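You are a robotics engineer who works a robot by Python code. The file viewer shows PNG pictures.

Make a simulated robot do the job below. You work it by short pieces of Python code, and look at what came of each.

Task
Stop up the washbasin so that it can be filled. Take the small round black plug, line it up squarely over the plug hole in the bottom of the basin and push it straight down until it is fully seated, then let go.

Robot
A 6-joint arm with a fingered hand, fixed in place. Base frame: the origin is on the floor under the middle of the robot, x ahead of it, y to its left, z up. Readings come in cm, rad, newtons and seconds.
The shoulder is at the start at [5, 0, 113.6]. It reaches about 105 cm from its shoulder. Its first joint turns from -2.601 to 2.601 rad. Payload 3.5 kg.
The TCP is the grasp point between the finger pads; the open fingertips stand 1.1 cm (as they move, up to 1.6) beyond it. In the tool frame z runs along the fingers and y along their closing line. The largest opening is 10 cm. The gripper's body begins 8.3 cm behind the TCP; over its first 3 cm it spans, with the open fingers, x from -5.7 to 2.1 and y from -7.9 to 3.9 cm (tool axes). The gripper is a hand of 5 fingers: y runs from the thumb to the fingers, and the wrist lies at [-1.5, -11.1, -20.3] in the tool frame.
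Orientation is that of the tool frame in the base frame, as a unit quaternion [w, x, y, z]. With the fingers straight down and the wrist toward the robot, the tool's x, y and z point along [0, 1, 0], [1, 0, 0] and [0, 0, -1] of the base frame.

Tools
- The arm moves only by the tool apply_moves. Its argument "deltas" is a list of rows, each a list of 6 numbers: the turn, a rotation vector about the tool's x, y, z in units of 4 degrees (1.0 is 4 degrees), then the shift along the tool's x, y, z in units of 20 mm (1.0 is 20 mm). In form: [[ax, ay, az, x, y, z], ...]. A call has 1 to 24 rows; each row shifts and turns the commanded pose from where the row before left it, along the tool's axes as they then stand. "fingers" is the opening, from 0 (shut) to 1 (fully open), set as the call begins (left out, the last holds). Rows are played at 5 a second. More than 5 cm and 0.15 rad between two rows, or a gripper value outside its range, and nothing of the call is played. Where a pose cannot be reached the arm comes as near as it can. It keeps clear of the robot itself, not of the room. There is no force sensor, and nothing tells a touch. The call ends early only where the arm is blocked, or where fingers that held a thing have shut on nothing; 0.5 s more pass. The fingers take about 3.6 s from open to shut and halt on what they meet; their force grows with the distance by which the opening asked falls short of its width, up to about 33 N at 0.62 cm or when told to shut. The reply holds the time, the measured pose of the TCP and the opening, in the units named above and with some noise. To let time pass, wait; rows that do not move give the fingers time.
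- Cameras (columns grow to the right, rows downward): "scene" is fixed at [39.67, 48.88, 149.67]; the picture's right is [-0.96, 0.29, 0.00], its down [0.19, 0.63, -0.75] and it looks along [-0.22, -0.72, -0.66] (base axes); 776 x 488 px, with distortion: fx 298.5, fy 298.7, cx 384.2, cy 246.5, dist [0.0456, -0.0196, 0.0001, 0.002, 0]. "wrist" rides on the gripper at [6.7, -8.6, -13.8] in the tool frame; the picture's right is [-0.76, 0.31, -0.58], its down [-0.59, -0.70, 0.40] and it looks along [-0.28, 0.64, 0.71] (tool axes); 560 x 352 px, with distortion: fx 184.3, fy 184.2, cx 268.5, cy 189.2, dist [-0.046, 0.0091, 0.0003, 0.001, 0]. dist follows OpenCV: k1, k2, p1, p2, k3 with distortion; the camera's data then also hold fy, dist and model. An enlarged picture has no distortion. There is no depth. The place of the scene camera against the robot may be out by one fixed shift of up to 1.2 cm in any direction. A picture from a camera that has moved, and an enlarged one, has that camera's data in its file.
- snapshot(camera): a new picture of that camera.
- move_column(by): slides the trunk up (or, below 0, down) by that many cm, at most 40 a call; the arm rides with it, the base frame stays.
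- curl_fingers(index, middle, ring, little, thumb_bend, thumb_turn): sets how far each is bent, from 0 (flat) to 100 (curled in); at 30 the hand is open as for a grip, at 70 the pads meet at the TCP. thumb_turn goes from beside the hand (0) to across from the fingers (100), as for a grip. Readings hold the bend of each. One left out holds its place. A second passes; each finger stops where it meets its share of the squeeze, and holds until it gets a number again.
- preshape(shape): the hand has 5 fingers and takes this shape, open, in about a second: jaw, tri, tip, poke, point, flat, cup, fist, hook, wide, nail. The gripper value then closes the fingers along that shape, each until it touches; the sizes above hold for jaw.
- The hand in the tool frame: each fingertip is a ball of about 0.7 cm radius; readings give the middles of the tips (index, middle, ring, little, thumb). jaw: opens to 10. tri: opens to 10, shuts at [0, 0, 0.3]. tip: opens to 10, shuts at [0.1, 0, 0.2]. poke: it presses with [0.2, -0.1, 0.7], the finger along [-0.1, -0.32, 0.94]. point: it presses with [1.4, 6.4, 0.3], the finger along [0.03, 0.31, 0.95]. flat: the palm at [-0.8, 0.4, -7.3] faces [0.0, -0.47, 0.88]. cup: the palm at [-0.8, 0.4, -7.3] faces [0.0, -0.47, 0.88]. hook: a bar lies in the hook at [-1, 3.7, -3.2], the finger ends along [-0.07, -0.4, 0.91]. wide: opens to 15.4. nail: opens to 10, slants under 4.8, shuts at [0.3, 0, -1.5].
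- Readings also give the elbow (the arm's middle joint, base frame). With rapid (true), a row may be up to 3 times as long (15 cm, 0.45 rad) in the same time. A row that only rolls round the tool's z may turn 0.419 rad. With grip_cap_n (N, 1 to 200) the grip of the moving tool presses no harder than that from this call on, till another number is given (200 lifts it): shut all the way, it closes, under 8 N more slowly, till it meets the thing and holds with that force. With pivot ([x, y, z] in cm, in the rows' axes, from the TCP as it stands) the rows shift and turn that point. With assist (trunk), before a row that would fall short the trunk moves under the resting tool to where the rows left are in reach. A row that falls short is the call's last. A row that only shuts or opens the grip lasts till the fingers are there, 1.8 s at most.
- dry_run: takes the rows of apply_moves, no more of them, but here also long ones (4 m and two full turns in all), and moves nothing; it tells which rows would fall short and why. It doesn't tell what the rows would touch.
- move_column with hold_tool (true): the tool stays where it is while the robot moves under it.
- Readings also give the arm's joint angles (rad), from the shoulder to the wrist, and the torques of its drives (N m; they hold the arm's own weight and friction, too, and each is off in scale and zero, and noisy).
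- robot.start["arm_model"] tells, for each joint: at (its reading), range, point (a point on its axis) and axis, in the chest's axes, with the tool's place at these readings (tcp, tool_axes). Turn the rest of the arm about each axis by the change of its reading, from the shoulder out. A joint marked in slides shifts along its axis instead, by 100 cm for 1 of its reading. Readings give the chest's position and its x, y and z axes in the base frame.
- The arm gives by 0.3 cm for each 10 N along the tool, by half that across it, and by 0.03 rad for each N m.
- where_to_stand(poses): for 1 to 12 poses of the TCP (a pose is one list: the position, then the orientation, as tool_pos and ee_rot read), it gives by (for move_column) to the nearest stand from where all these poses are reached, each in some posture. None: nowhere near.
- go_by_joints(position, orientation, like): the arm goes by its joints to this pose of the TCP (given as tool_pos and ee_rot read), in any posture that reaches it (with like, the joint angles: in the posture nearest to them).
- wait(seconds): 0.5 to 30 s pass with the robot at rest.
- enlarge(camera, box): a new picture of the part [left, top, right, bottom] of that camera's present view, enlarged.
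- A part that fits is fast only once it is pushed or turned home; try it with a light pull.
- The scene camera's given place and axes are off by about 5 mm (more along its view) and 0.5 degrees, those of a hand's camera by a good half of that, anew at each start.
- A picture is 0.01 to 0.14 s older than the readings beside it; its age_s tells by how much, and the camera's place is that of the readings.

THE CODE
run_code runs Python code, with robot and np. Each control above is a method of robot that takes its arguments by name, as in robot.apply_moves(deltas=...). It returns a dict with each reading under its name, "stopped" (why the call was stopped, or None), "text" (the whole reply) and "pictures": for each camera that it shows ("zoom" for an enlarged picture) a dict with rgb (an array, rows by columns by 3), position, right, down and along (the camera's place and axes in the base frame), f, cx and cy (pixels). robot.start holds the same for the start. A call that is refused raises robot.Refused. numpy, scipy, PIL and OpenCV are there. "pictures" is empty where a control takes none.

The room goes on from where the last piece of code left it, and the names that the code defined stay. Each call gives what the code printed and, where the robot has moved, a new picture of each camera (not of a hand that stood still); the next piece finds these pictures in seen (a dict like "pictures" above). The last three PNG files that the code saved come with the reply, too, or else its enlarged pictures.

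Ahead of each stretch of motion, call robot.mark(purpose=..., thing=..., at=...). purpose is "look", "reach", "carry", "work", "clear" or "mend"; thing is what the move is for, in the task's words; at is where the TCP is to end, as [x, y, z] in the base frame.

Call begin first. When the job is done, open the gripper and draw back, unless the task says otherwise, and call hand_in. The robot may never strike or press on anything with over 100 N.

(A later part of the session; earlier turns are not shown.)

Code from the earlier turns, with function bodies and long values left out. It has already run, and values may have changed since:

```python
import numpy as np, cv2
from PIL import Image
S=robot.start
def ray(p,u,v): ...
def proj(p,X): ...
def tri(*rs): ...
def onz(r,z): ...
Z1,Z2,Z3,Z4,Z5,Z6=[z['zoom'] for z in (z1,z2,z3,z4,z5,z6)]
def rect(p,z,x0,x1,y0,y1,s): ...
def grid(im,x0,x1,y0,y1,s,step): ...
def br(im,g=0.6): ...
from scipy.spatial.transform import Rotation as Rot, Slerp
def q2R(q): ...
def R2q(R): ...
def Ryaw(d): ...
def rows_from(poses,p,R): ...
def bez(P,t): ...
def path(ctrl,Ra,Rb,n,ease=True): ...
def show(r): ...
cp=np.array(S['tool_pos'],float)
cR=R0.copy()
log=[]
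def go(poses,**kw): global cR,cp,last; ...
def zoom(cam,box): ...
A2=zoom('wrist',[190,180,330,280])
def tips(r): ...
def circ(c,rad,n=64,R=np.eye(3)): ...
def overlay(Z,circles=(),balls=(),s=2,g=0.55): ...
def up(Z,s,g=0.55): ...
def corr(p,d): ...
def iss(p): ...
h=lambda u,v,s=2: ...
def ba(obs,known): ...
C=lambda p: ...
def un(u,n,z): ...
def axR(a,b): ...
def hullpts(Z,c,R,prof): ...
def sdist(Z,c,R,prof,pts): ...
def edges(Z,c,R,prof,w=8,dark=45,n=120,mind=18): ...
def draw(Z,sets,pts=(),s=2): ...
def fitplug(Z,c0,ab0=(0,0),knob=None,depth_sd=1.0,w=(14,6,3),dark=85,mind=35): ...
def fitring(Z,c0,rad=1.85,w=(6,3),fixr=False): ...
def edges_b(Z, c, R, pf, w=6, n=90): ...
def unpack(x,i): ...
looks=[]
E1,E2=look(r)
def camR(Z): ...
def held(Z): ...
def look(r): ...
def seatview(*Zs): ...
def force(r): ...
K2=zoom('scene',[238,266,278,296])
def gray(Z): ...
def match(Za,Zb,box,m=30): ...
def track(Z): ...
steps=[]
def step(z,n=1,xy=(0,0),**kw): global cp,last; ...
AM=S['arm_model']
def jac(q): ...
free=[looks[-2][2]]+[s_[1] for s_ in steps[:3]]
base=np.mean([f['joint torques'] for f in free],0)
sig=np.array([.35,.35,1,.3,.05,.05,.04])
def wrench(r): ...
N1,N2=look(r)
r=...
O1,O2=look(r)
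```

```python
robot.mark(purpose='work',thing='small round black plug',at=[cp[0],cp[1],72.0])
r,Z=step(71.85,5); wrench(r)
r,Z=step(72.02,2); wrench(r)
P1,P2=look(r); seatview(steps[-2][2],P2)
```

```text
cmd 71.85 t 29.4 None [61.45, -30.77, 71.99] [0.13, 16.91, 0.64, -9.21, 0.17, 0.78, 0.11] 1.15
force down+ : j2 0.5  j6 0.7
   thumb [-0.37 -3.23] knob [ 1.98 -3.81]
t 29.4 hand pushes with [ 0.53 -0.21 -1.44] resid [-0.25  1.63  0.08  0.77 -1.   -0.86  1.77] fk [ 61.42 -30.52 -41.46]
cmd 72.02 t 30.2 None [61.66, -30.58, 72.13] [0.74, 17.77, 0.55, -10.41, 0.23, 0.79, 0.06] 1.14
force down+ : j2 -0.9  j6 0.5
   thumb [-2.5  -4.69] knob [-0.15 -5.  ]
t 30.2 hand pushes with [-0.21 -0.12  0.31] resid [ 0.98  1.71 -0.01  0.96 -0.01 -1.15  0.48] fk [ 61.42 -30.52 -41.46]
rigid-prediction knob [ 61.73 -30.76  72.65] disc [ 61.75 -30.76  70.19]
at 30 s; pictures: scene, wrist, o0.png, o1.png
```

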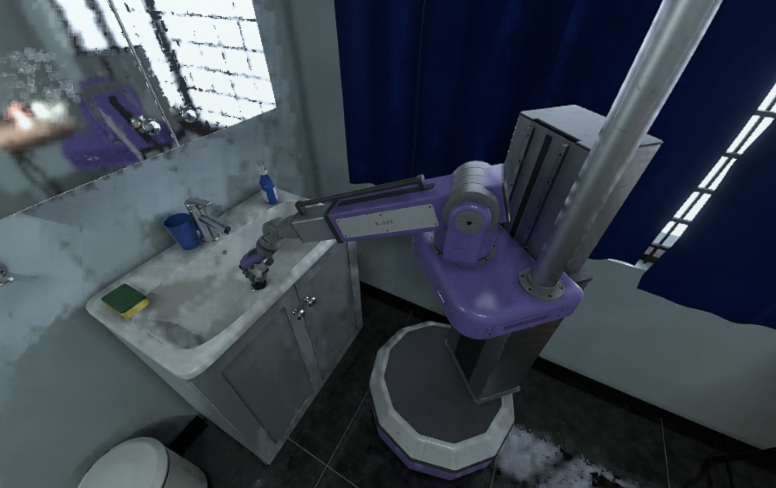

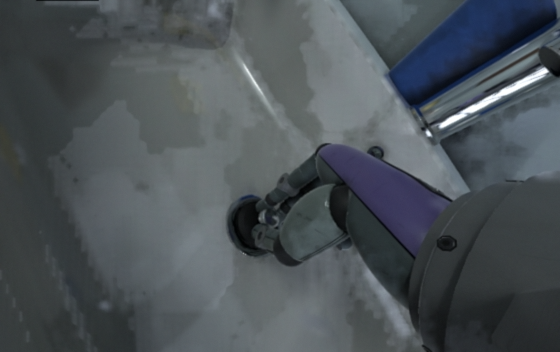

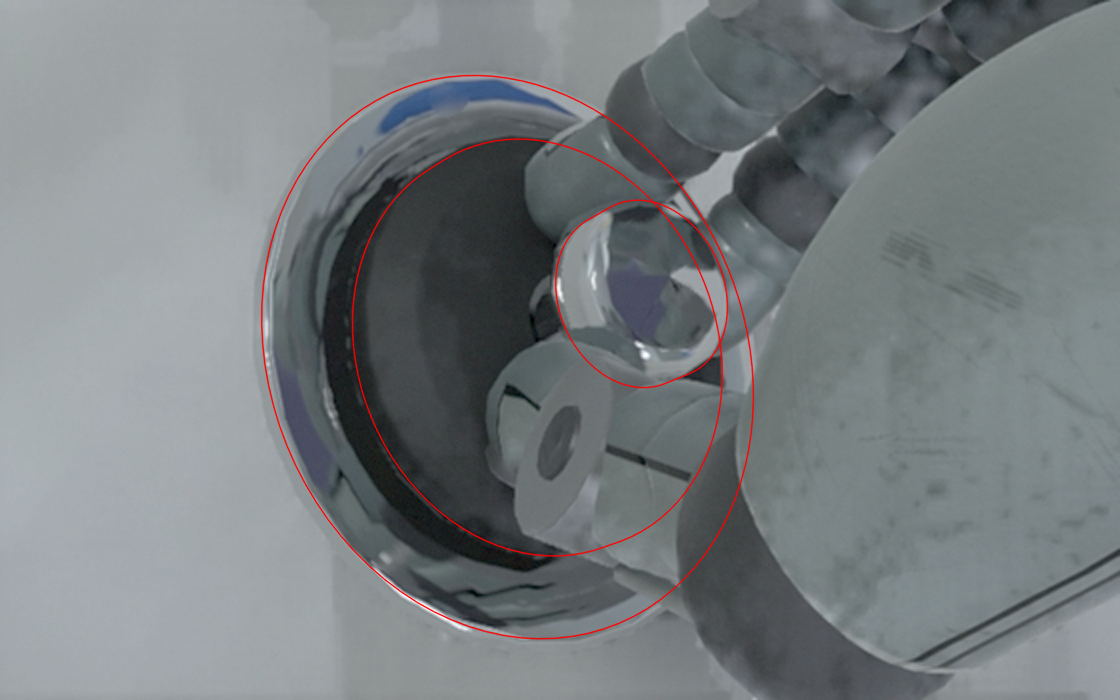

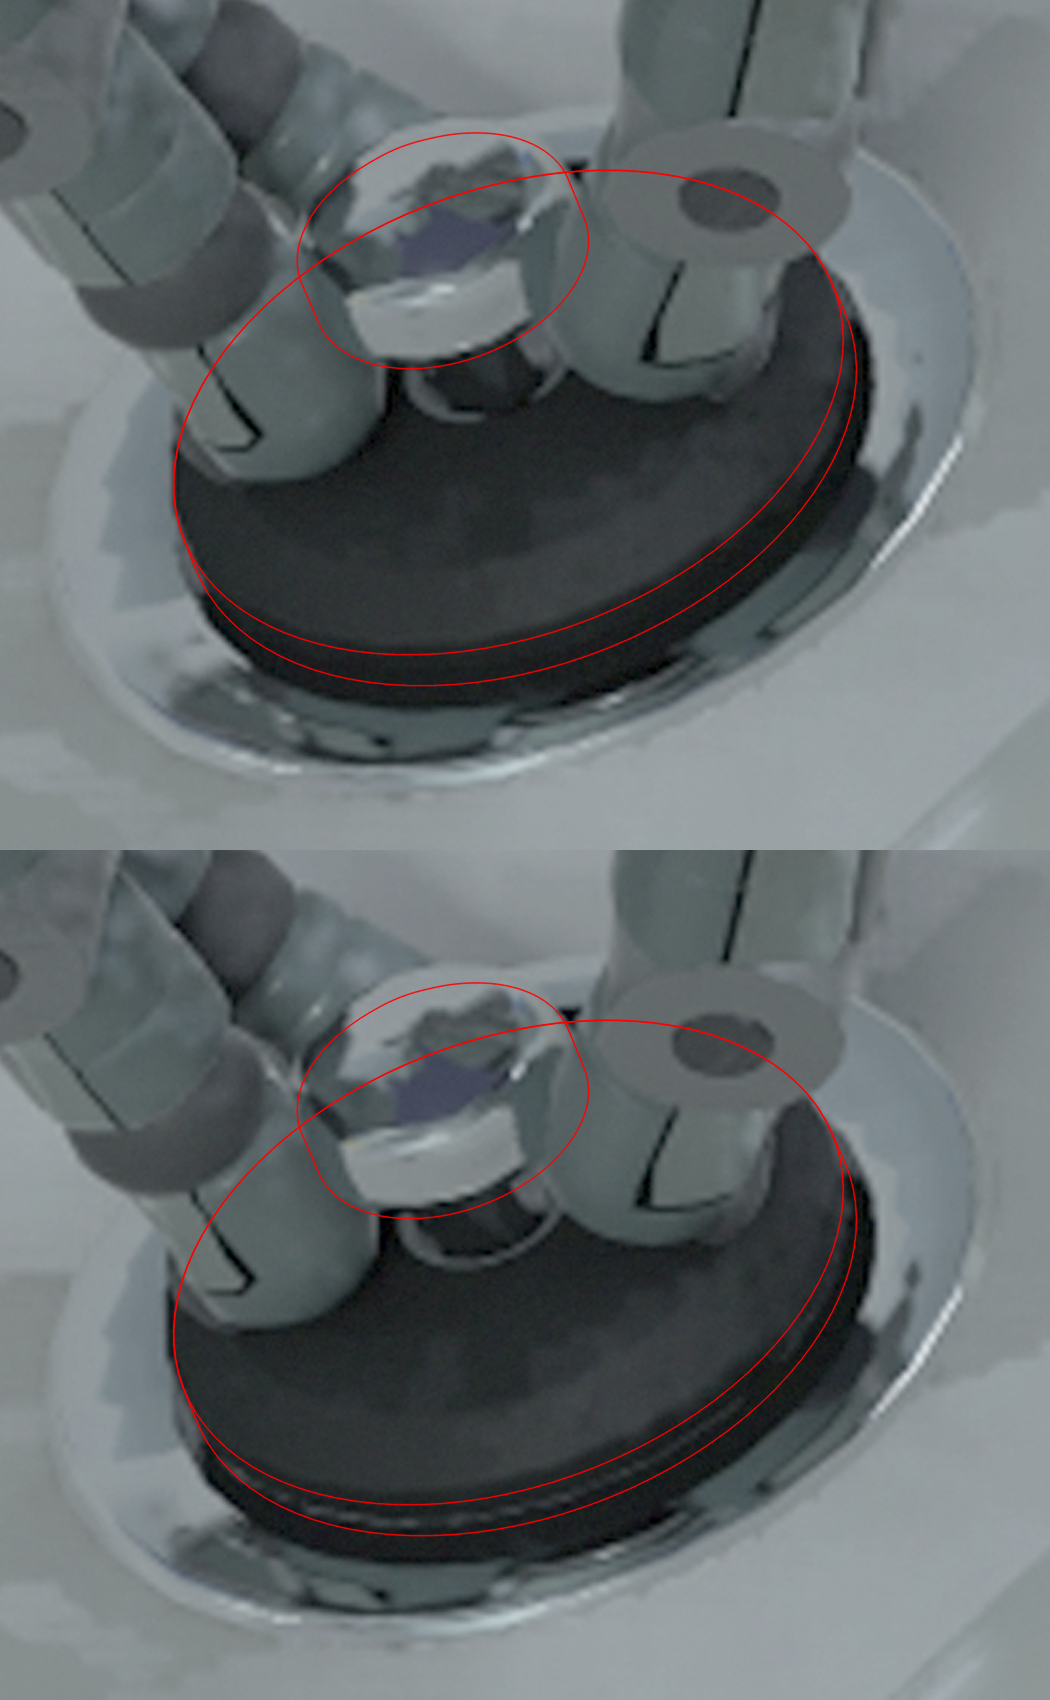

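```python
def st(im):
    g=im.astype(float); m=g.sum(2)>0
    lo,hi=np.percentile(g[m],[20,99.5]); return np.clip((g-lo)/(hi-lo)*255,0,255).astype(np.uint8)
a=(36,50,-63,-50,32)
rowsI=[]
for z in (84.0,83.7):
    rowsI.append(np.hstack([grid(st(rect(C(Z),z,*a)),*a,1) for Z in (Z2,Z1,A2)]))
Image.fromarray(np.vstack(rowsI)).save('o0.png')
Image.fromarray(np.vstack([up(E2,3,0.4)[550:1250,700:1750],up(K2,3,0.4)[550:1250,700:1750]])).save('o1.png')
Image.fromarray(up(Z1,6,0.5)[1050:1950,1800:3000]).save('o2.png')
```

```text
at 30 s; pictures: o0.png, o1.png, o2.png
```

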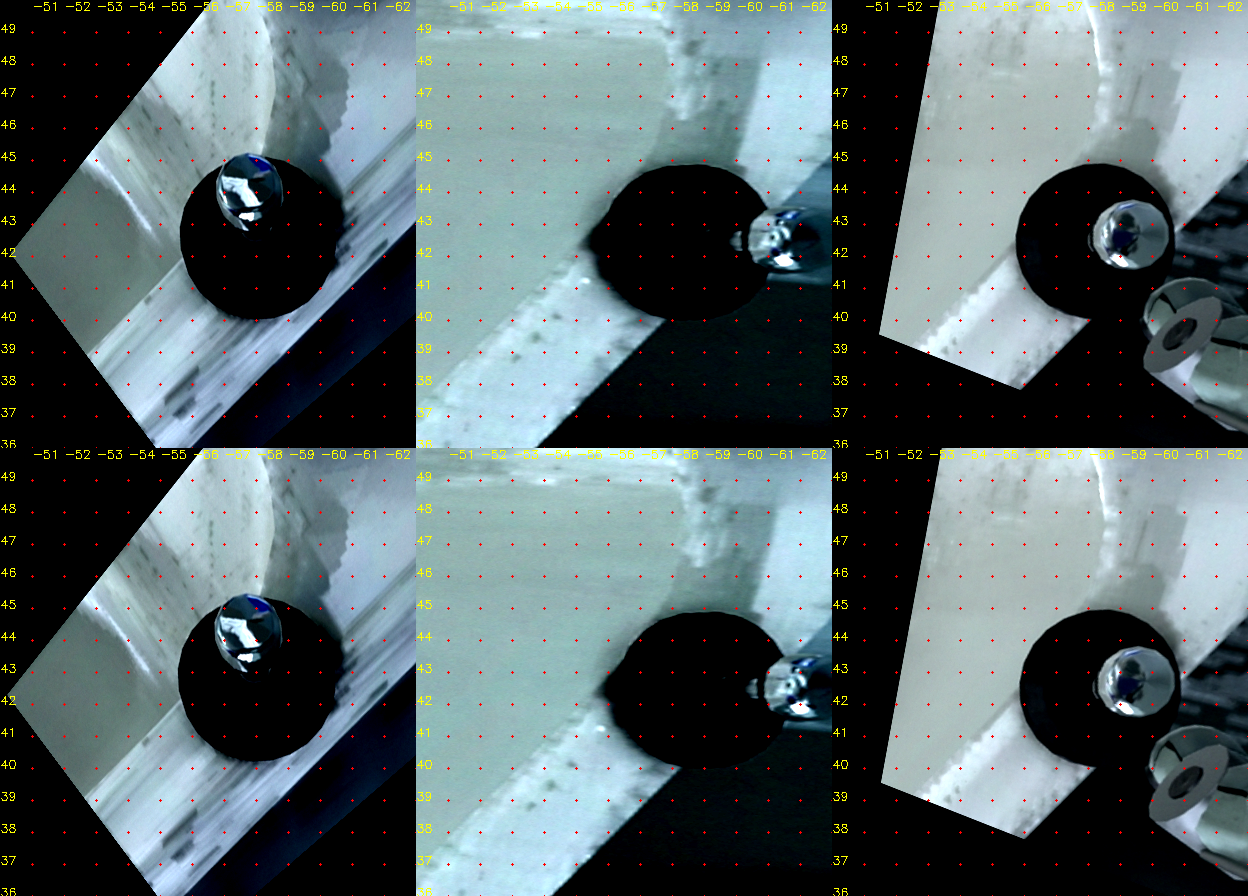

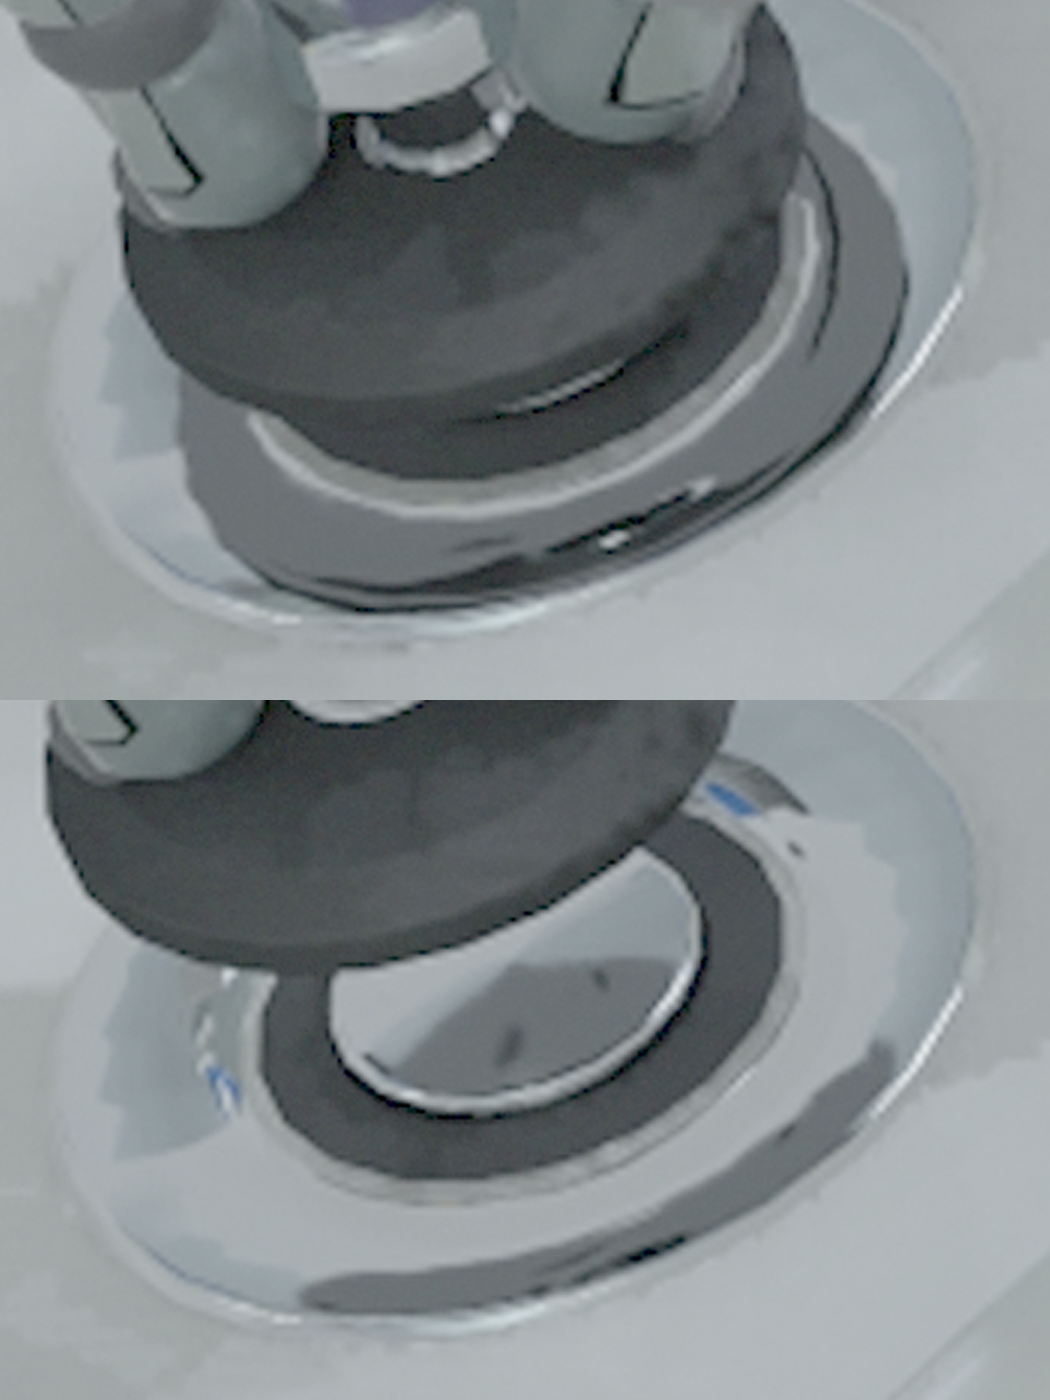

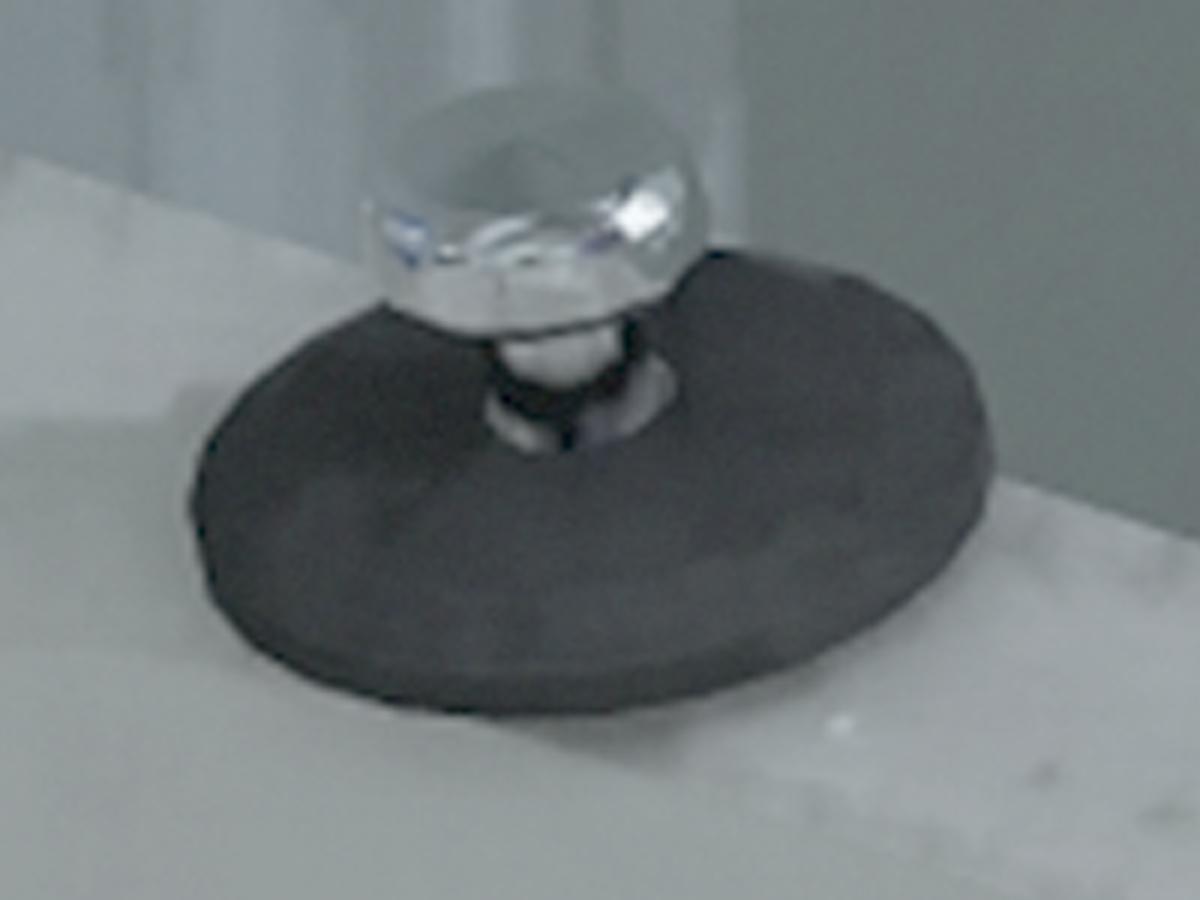

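```python
robot.mark(purpose='work',thing='small round black plug',at=[cp[0],cp[1],74.5])
held_fast=False
for z in (72.4,72.85):
    r,Z=step(z,2); wrench(r)
    if r['joint torques'][1]>18.7 or r['stopped']: held_fast=True; break
print(held_fast)
seatview(steps[-1][2])
```

```text
cmd 72.4 t 30.9 None [61.37, -30.56, 72.3] [0.25, 17.88, 0.73, -10.0, 0.24, 0.78, 0.03] 1.14
force down+ : j2 -1.1  j6 0.7
   thumb [ -5.16 -16.38] knob [ -3.11 -16.25]
t 30.9 hand pushes with [ 0.1  -0.05 -0.05] resid [-0.03  2.41  0.17  1.18 -0.35 -1.45 -0.44] fk [ 61.35 -30.46 -41.11]
cmd 72.85 t 31.7 None [61.54, -30.63, 72.86] [-0.05, 17.79, 0.55, -10.05, 0.19, 0.67, 0.13] 1.14
force down+ : j2 -0.9  j6 1.8
Traceback (most recent call last):
  File "code34", line 5, in <module>
    r,Z=step(z,2); wrench(r)
        ~~~~^^^^^
  File "code27", line 19, in step
    print('cmd',z,'t',r['t'],r['stopped'],r['tool_pos'],r['joint torques'],r['opening']); force(r); track(Z); return r,Z
                                                                                                    ~~~~~^^^
  File "code27", line 11, in track
    print('   thumb',match(H2,Z,(450,185,503,222)),'knob',match(H2,Z,(345,225,415,280)))
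                     ~~~~~^^^^^^^^^^^^^^^^^^^^^^^^
  File "code27", line 8, in match
    return np.array([x+f(*c[y,x-1:x+2])-m,y+f(*c[y-1:y+2,x])-m])
                                            ~^^^^^^^^^^^^^^^
TypeError: match.<locals>.<lambda>() missing 3 required positional arguments: 'a', 'b', and 'c_'
at 32 s; pictures: scene, wrist, 110_zoom.png, 112_zoom.png
```

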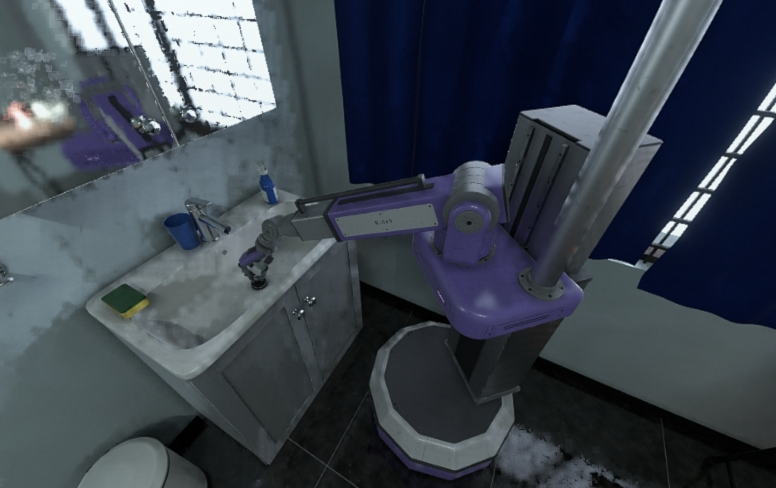

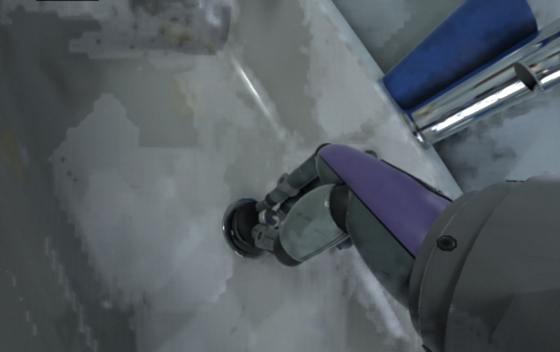

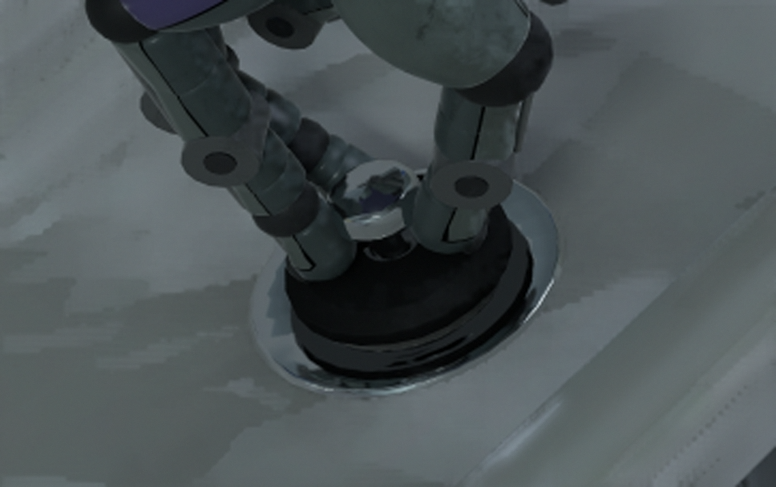

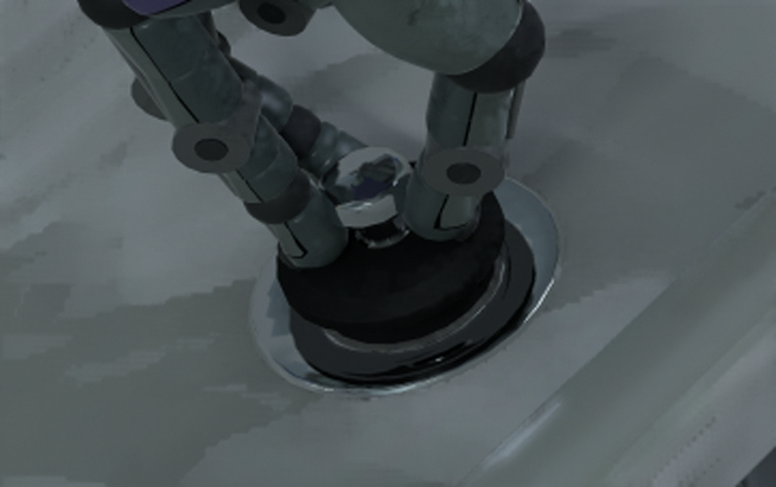

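```python
_tr=track
def track(Z):
    try: _tr(Z)
    except Exception as e: print('   (out of tracking range)')
robot.mark(purpose='work',thing='small round black plug',at=[cp[0],cp[1],71.9])
top=np.r_[cp[:2],75.0]; mid=np.r_[cp[:2],72.5]; low=np.r_[cp[:2],71.75]
poses=path([cp,top],cR,cR,4)+path([top,mid],cR,cR,5)+path([mid,low],cR,cR,4,ease=False)
r=go(poses); wrench(r)
Q1,Q2=look(r); track(Q2); seatview(Q2)
```

```text
stopped None
t 34.5
tool_pos [61.56, -30.65, 71.84]
ee_rot [-0.007, 0.794, 0.608, 0.0]
opening 1.15
bend [66.0, 69.0, 100.0, 100.0, 65.0, 100.0]
fingertips [[0.81, 1.25, 0.34], [-0.93, 0.95, 0.31], [-2.26, -1.91, -5.47], [-3.14, -1.67, -6.21], [0.06, -1.31, 0.12]]
joint angles [0.574, 1.197, 0.0, 0.101, 0.333, -0.614, -0.524]
joint torques [0.18, 15.12, 0.59, -8.31, 0.15, 0.53, 0.06]
chest position [0.06, -0.09, 113.52]
cmd [ 61.44 -30.78  71.75] [-0.0072, 0.7934, 0.6087, 0.0006]
t 34.5 hand pushes with [ 0.69  0.08 -4.02] resid [ 0.5   1.26  0.03  0.68 -0.22 -0.8   0.68] fk [ 61.38 -30.5  -41.56]
rigid-prediction knob [ 61.69 -30.72  72.6 ] disc [ 61.71 -30.71  70.14]
   thumb [-1.55 -2.55] knob [ 0.96 -3.39]
at 35 s; pictures: scene, wrist, o0.png, o1.png
```

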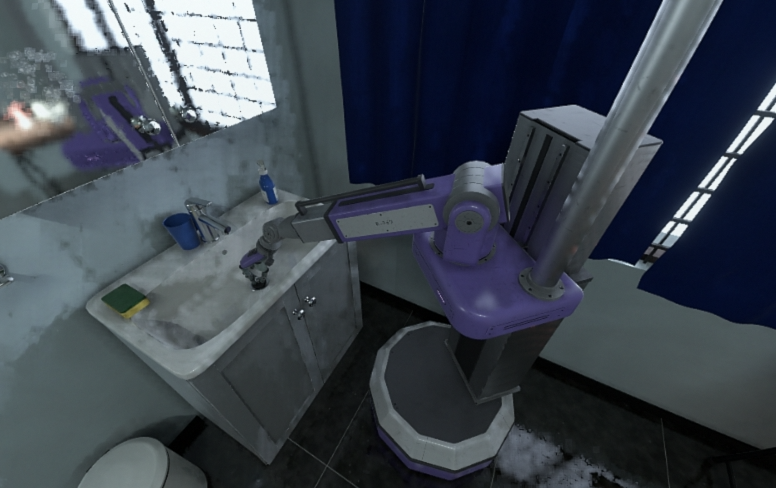

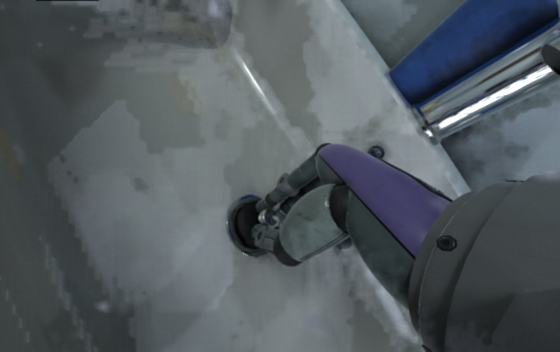

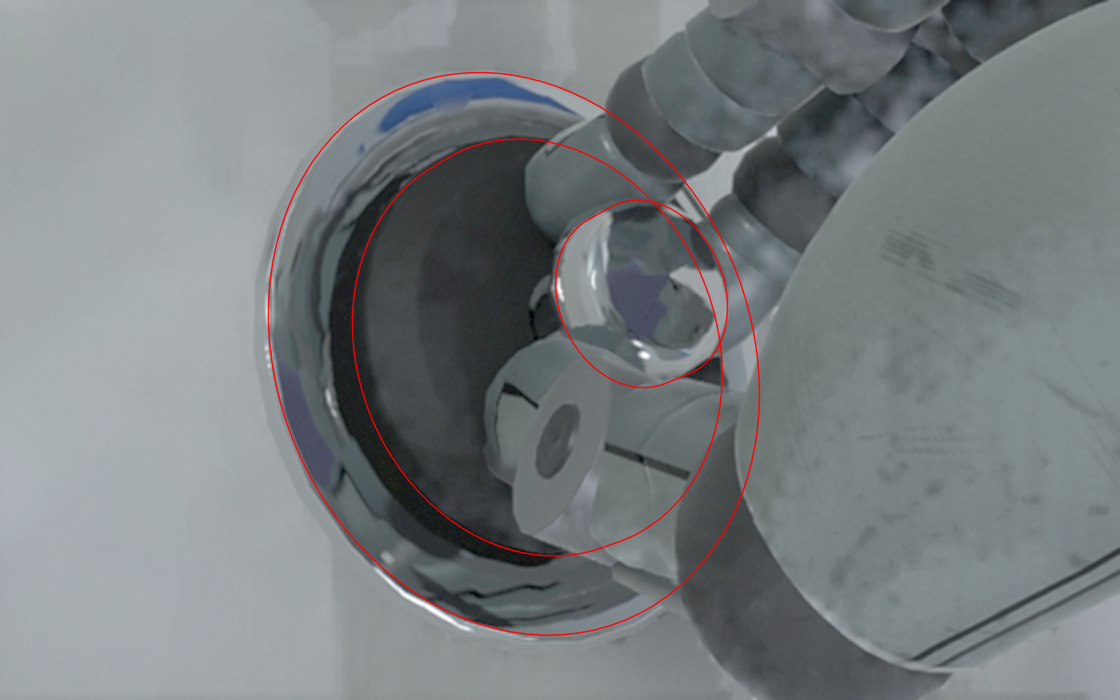

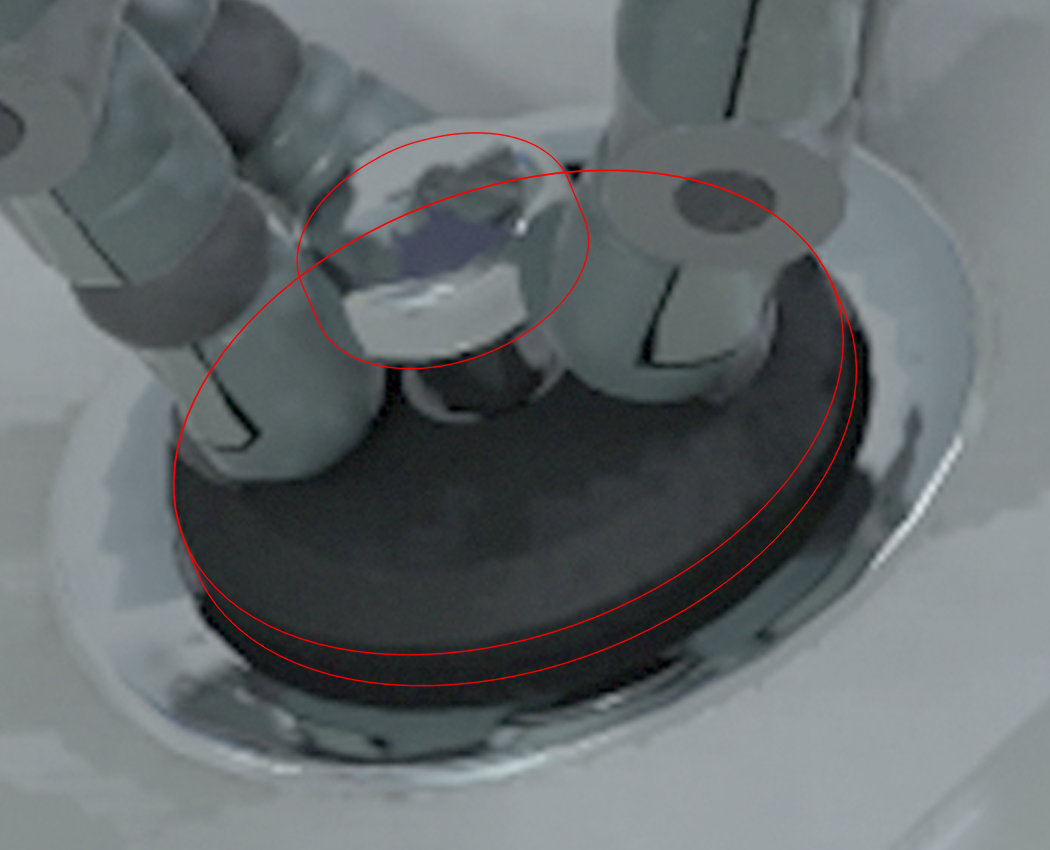

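```python
robot.mark(purpose='work',thing='small round black plug',at=[cp[0],cp[1],71.85])
r,Z=step(69.95,8); wrench(r)
if not r['stopped']:
    r,Z=step(71.85,5); wrench(r)
R1,R2_=look(r); seatview(steps[-2][2],R2_)
```

```text
cmd 69.95 t 36.3 None [61.53, -30.65, 71.79] [-1.7, -12.31, 1.12, 8.61, -1.54, -2.83, -0.23] 1.24
force down+ : j2 46.1  j6 39.9
   thumb [ 0.03 -1.76] knob [ 1.17 -3.35]
t 36.3 hand pushes with [  2.94   0.22 -46.62] resid [-2.58 -0.96  0.56 -0.8  -1.3   1.01  0.75] fk [ 61.66 -30.54 -41.9 ]
cmd 71.85 t 37.5 None [61.56, -30.66, 71.85] [-0.08, 16.78, 0.67, -9.51, 0.17, 0.77, 0.03] 1.14
force down+ : j2 0.7  j6 0.8
   thumb [-1.53 -2.87] knob [ 0.85 -3.52]
t 37.5 hand pushes with [ 0.32 -0.19 -1.31] resid [-1.02  1.26  0.11  0.49 -0.69 -0.6  -0.15] fk [ 61.55 -30.59 -41.55]
rigid-prediction knob [ 61.7  -30.72  72.6 ] disc [ 61.71 -30.72  70.14]
at 38 s; pictures: scene, wrist, o0.png, o1.png
```

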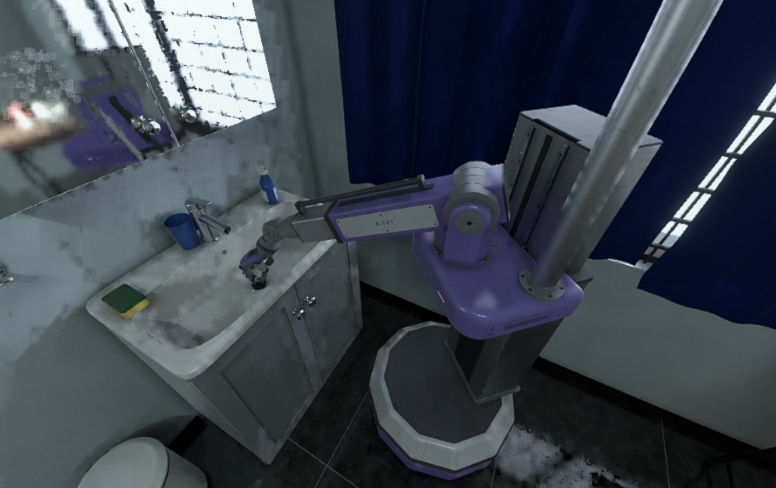

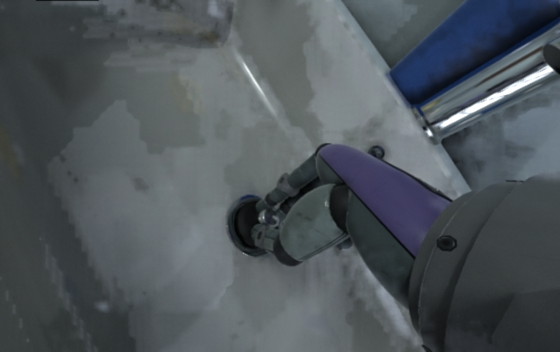

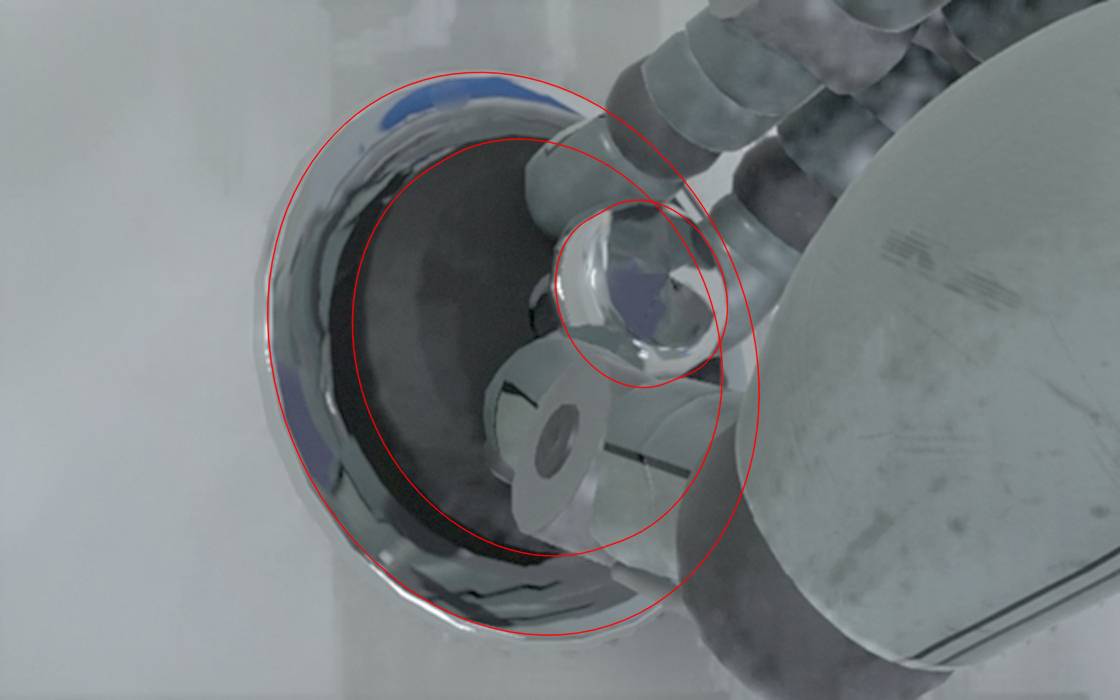

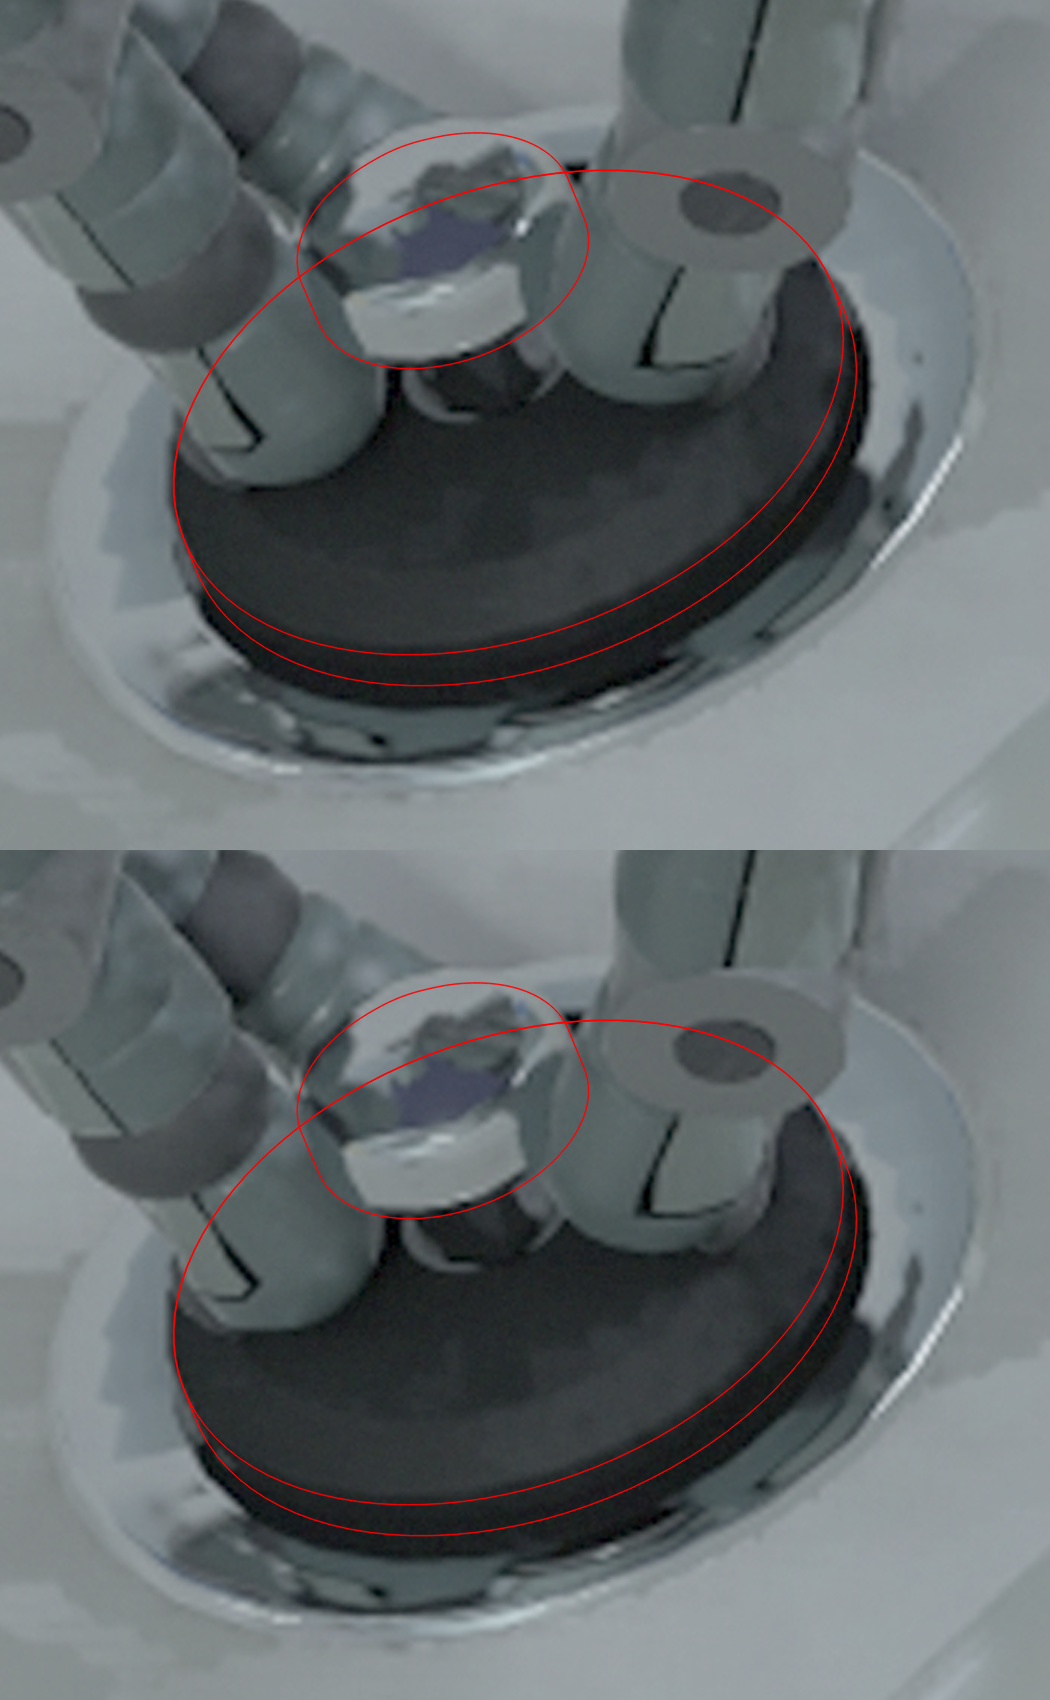

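```python
robot.mark(purpose='work',thing='small round black plug',at=[cp[0],cp[1],72.0])
r,Z=step(72.02,2); wrench(r)
S1,S2=look(r); seatview(R2_,S2)
```

```text
cmd 72.02 t 38.1 None [61.56, -30.6, 71.87] [0.17, 17.89, 0.63, -10.57, 0.15, 0.69, 0.05] 1.12
force down+ : j2 -1.1  j6 1.6
   thumb [-3.27 -3.98] knob [-0.61 -4.58]
t 38.1 hand pushes with [-0.54 -0.02  0.15] resid [-0.78  2.75  0.07  1.24 -1.03 -1.5   0.34] fk [ 61.42 -30.52 -41.46]
rigid-prediction knob [ 61.67 -30.79  72.71] disc [ 61.69 -30.79  70.25]
at 38 s; pictures: scene, wrist, o0.png, o1.png
```

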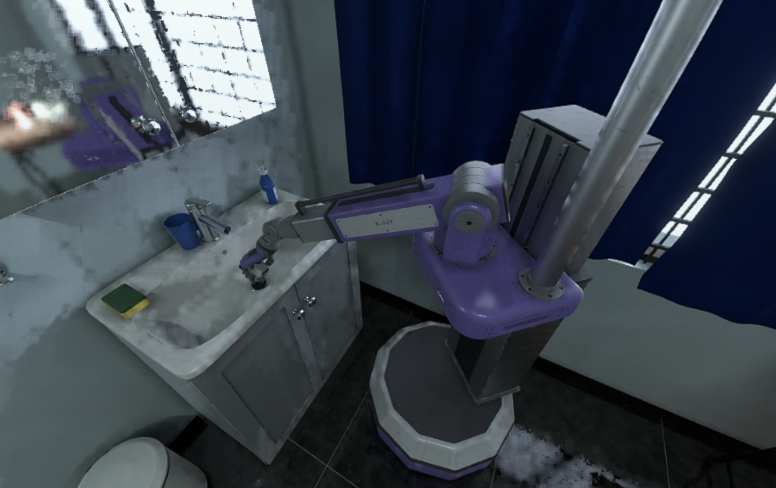

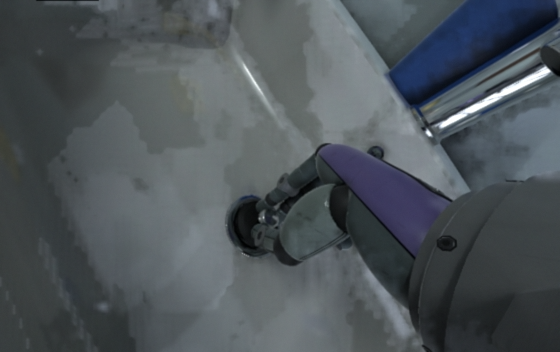

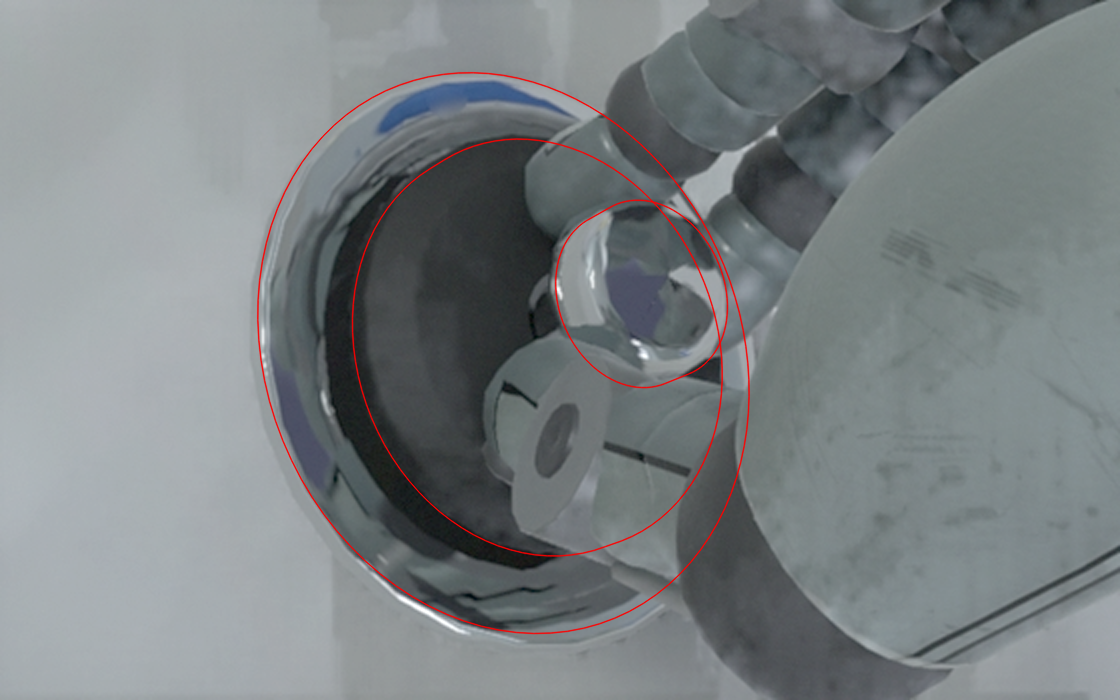

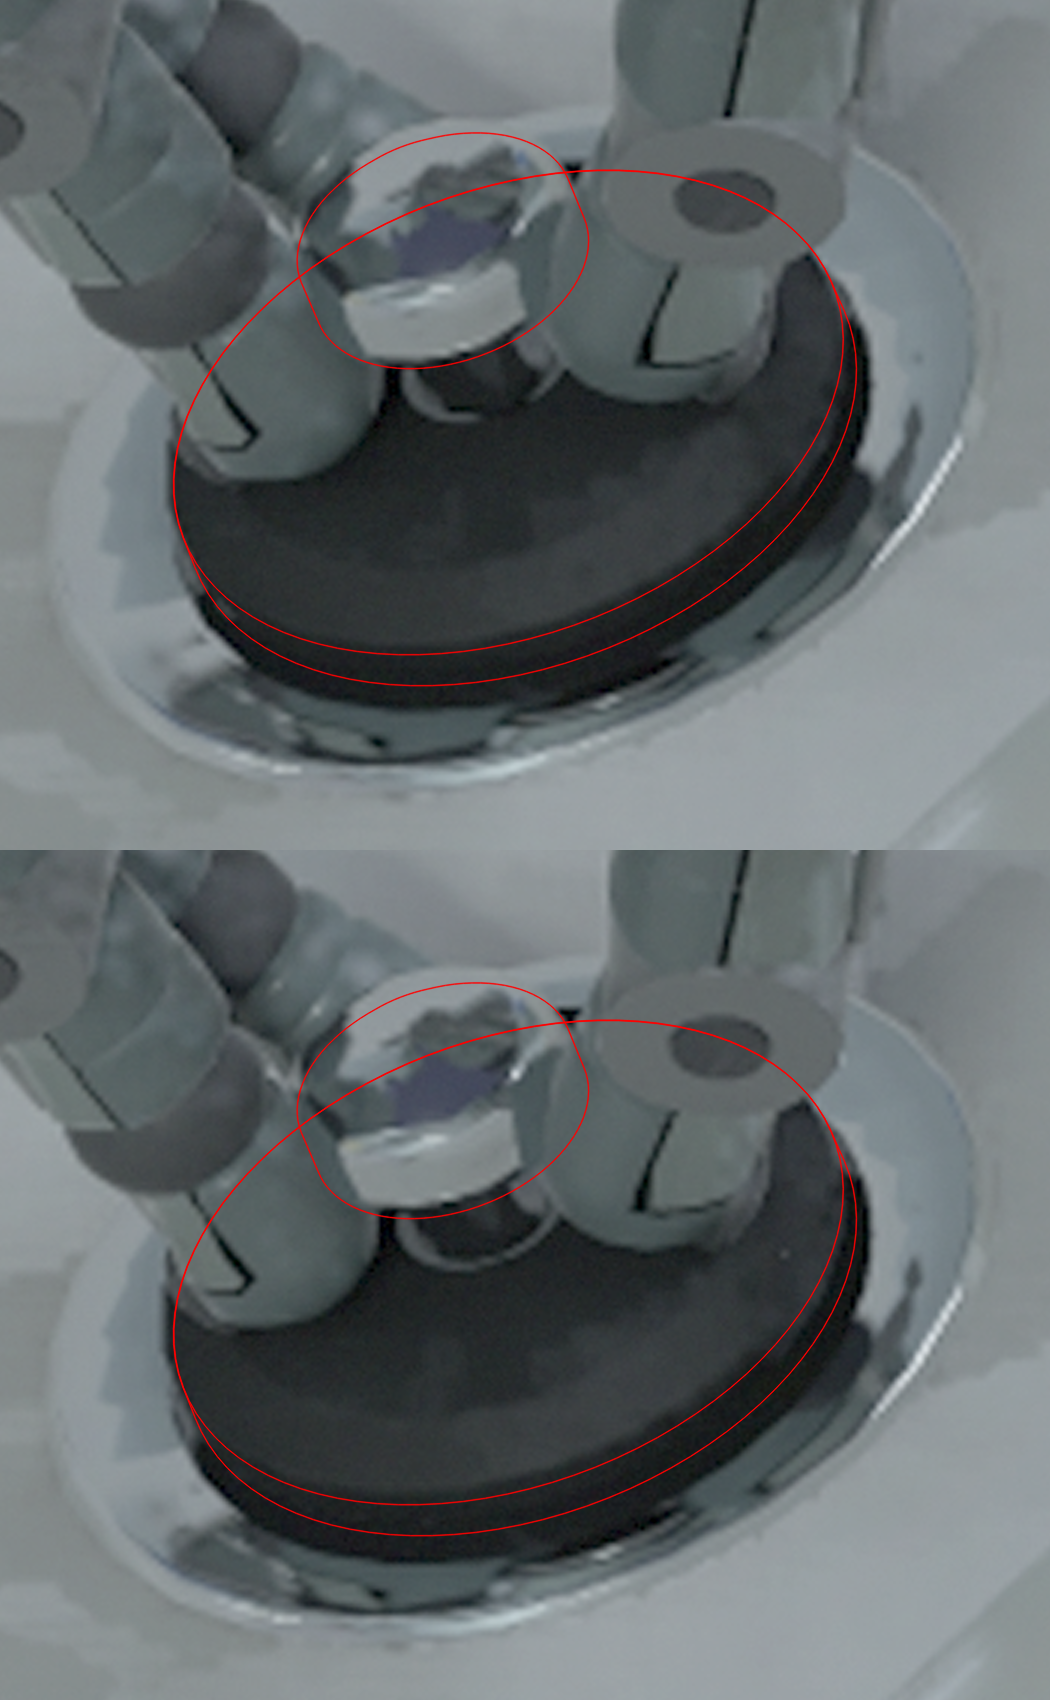

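```python
xy=cp[:2]+[-0.01,0.04]
robot.mark(purpose='work',thing='small round black plug',at=[xy[0],xy[1],71.85])
top=np.r_[xy,74.4]; mid=np.r_[xy,72.4]; low=np.r_[xy,70.7]; rest=np.r_[xy,71.8]
poses=path([cp,top],cR,cR,4)+path([top,mid],cR,cR,4)+path([mid,low],cR,cR,6,ease=False)+[(low,cR)]*3+path([low,rest],cR,cR,4)
r=go(poses); wrench(r)
T1,T2=look(r); track(T2); seatview(T2)
```

```text
stopped None
t 42.5
tool_pos [61.51, -30.55, 71.82]
ee_rot [-0.008, 0.794, 0.608, 0.0]
opening 1.12
bend [66.0, 69.0, 100.0, 100.0, 65.0, 100.0]
fingertips [[0.81, 1.25, 0.34], [-0.93, 0.95, 0.31], [-2.26, -1.91, -5.47], [-3.14, -1.67, -6.21], [0.06, -1.31, 0.12]]
joint angles [0.572, 1.199, 0.0, 0.101, 0.332, -0.616, -0.52]
joint torques [-0.21, 15.53, 0.63, -8.44, 0.09, 0.56, 0.07]
chest position [0.04, -0.05, 113.49]
cmd [ 61.43 -30.74  71.8 ] [-0.0072, 0.7934, 0.6087, 0.0006]
t 42.5 hand pushes with [ 0.58 -0.05 -3.66] resid [-0.92  1.83  0.07  0.78 -1.13 -0.9   1.05] fk [ 61.48 -30.4  -41.46]
rigid-prediction knob [ 61.63 -30.73  72.65] disc [ 61.65 -30.72  70.19]
   thumb [-1.43 -0.78] knob [ 1.32 -1.6 ]
at 43 s; pictures: scene, wrist, o0.png, o1.png
```

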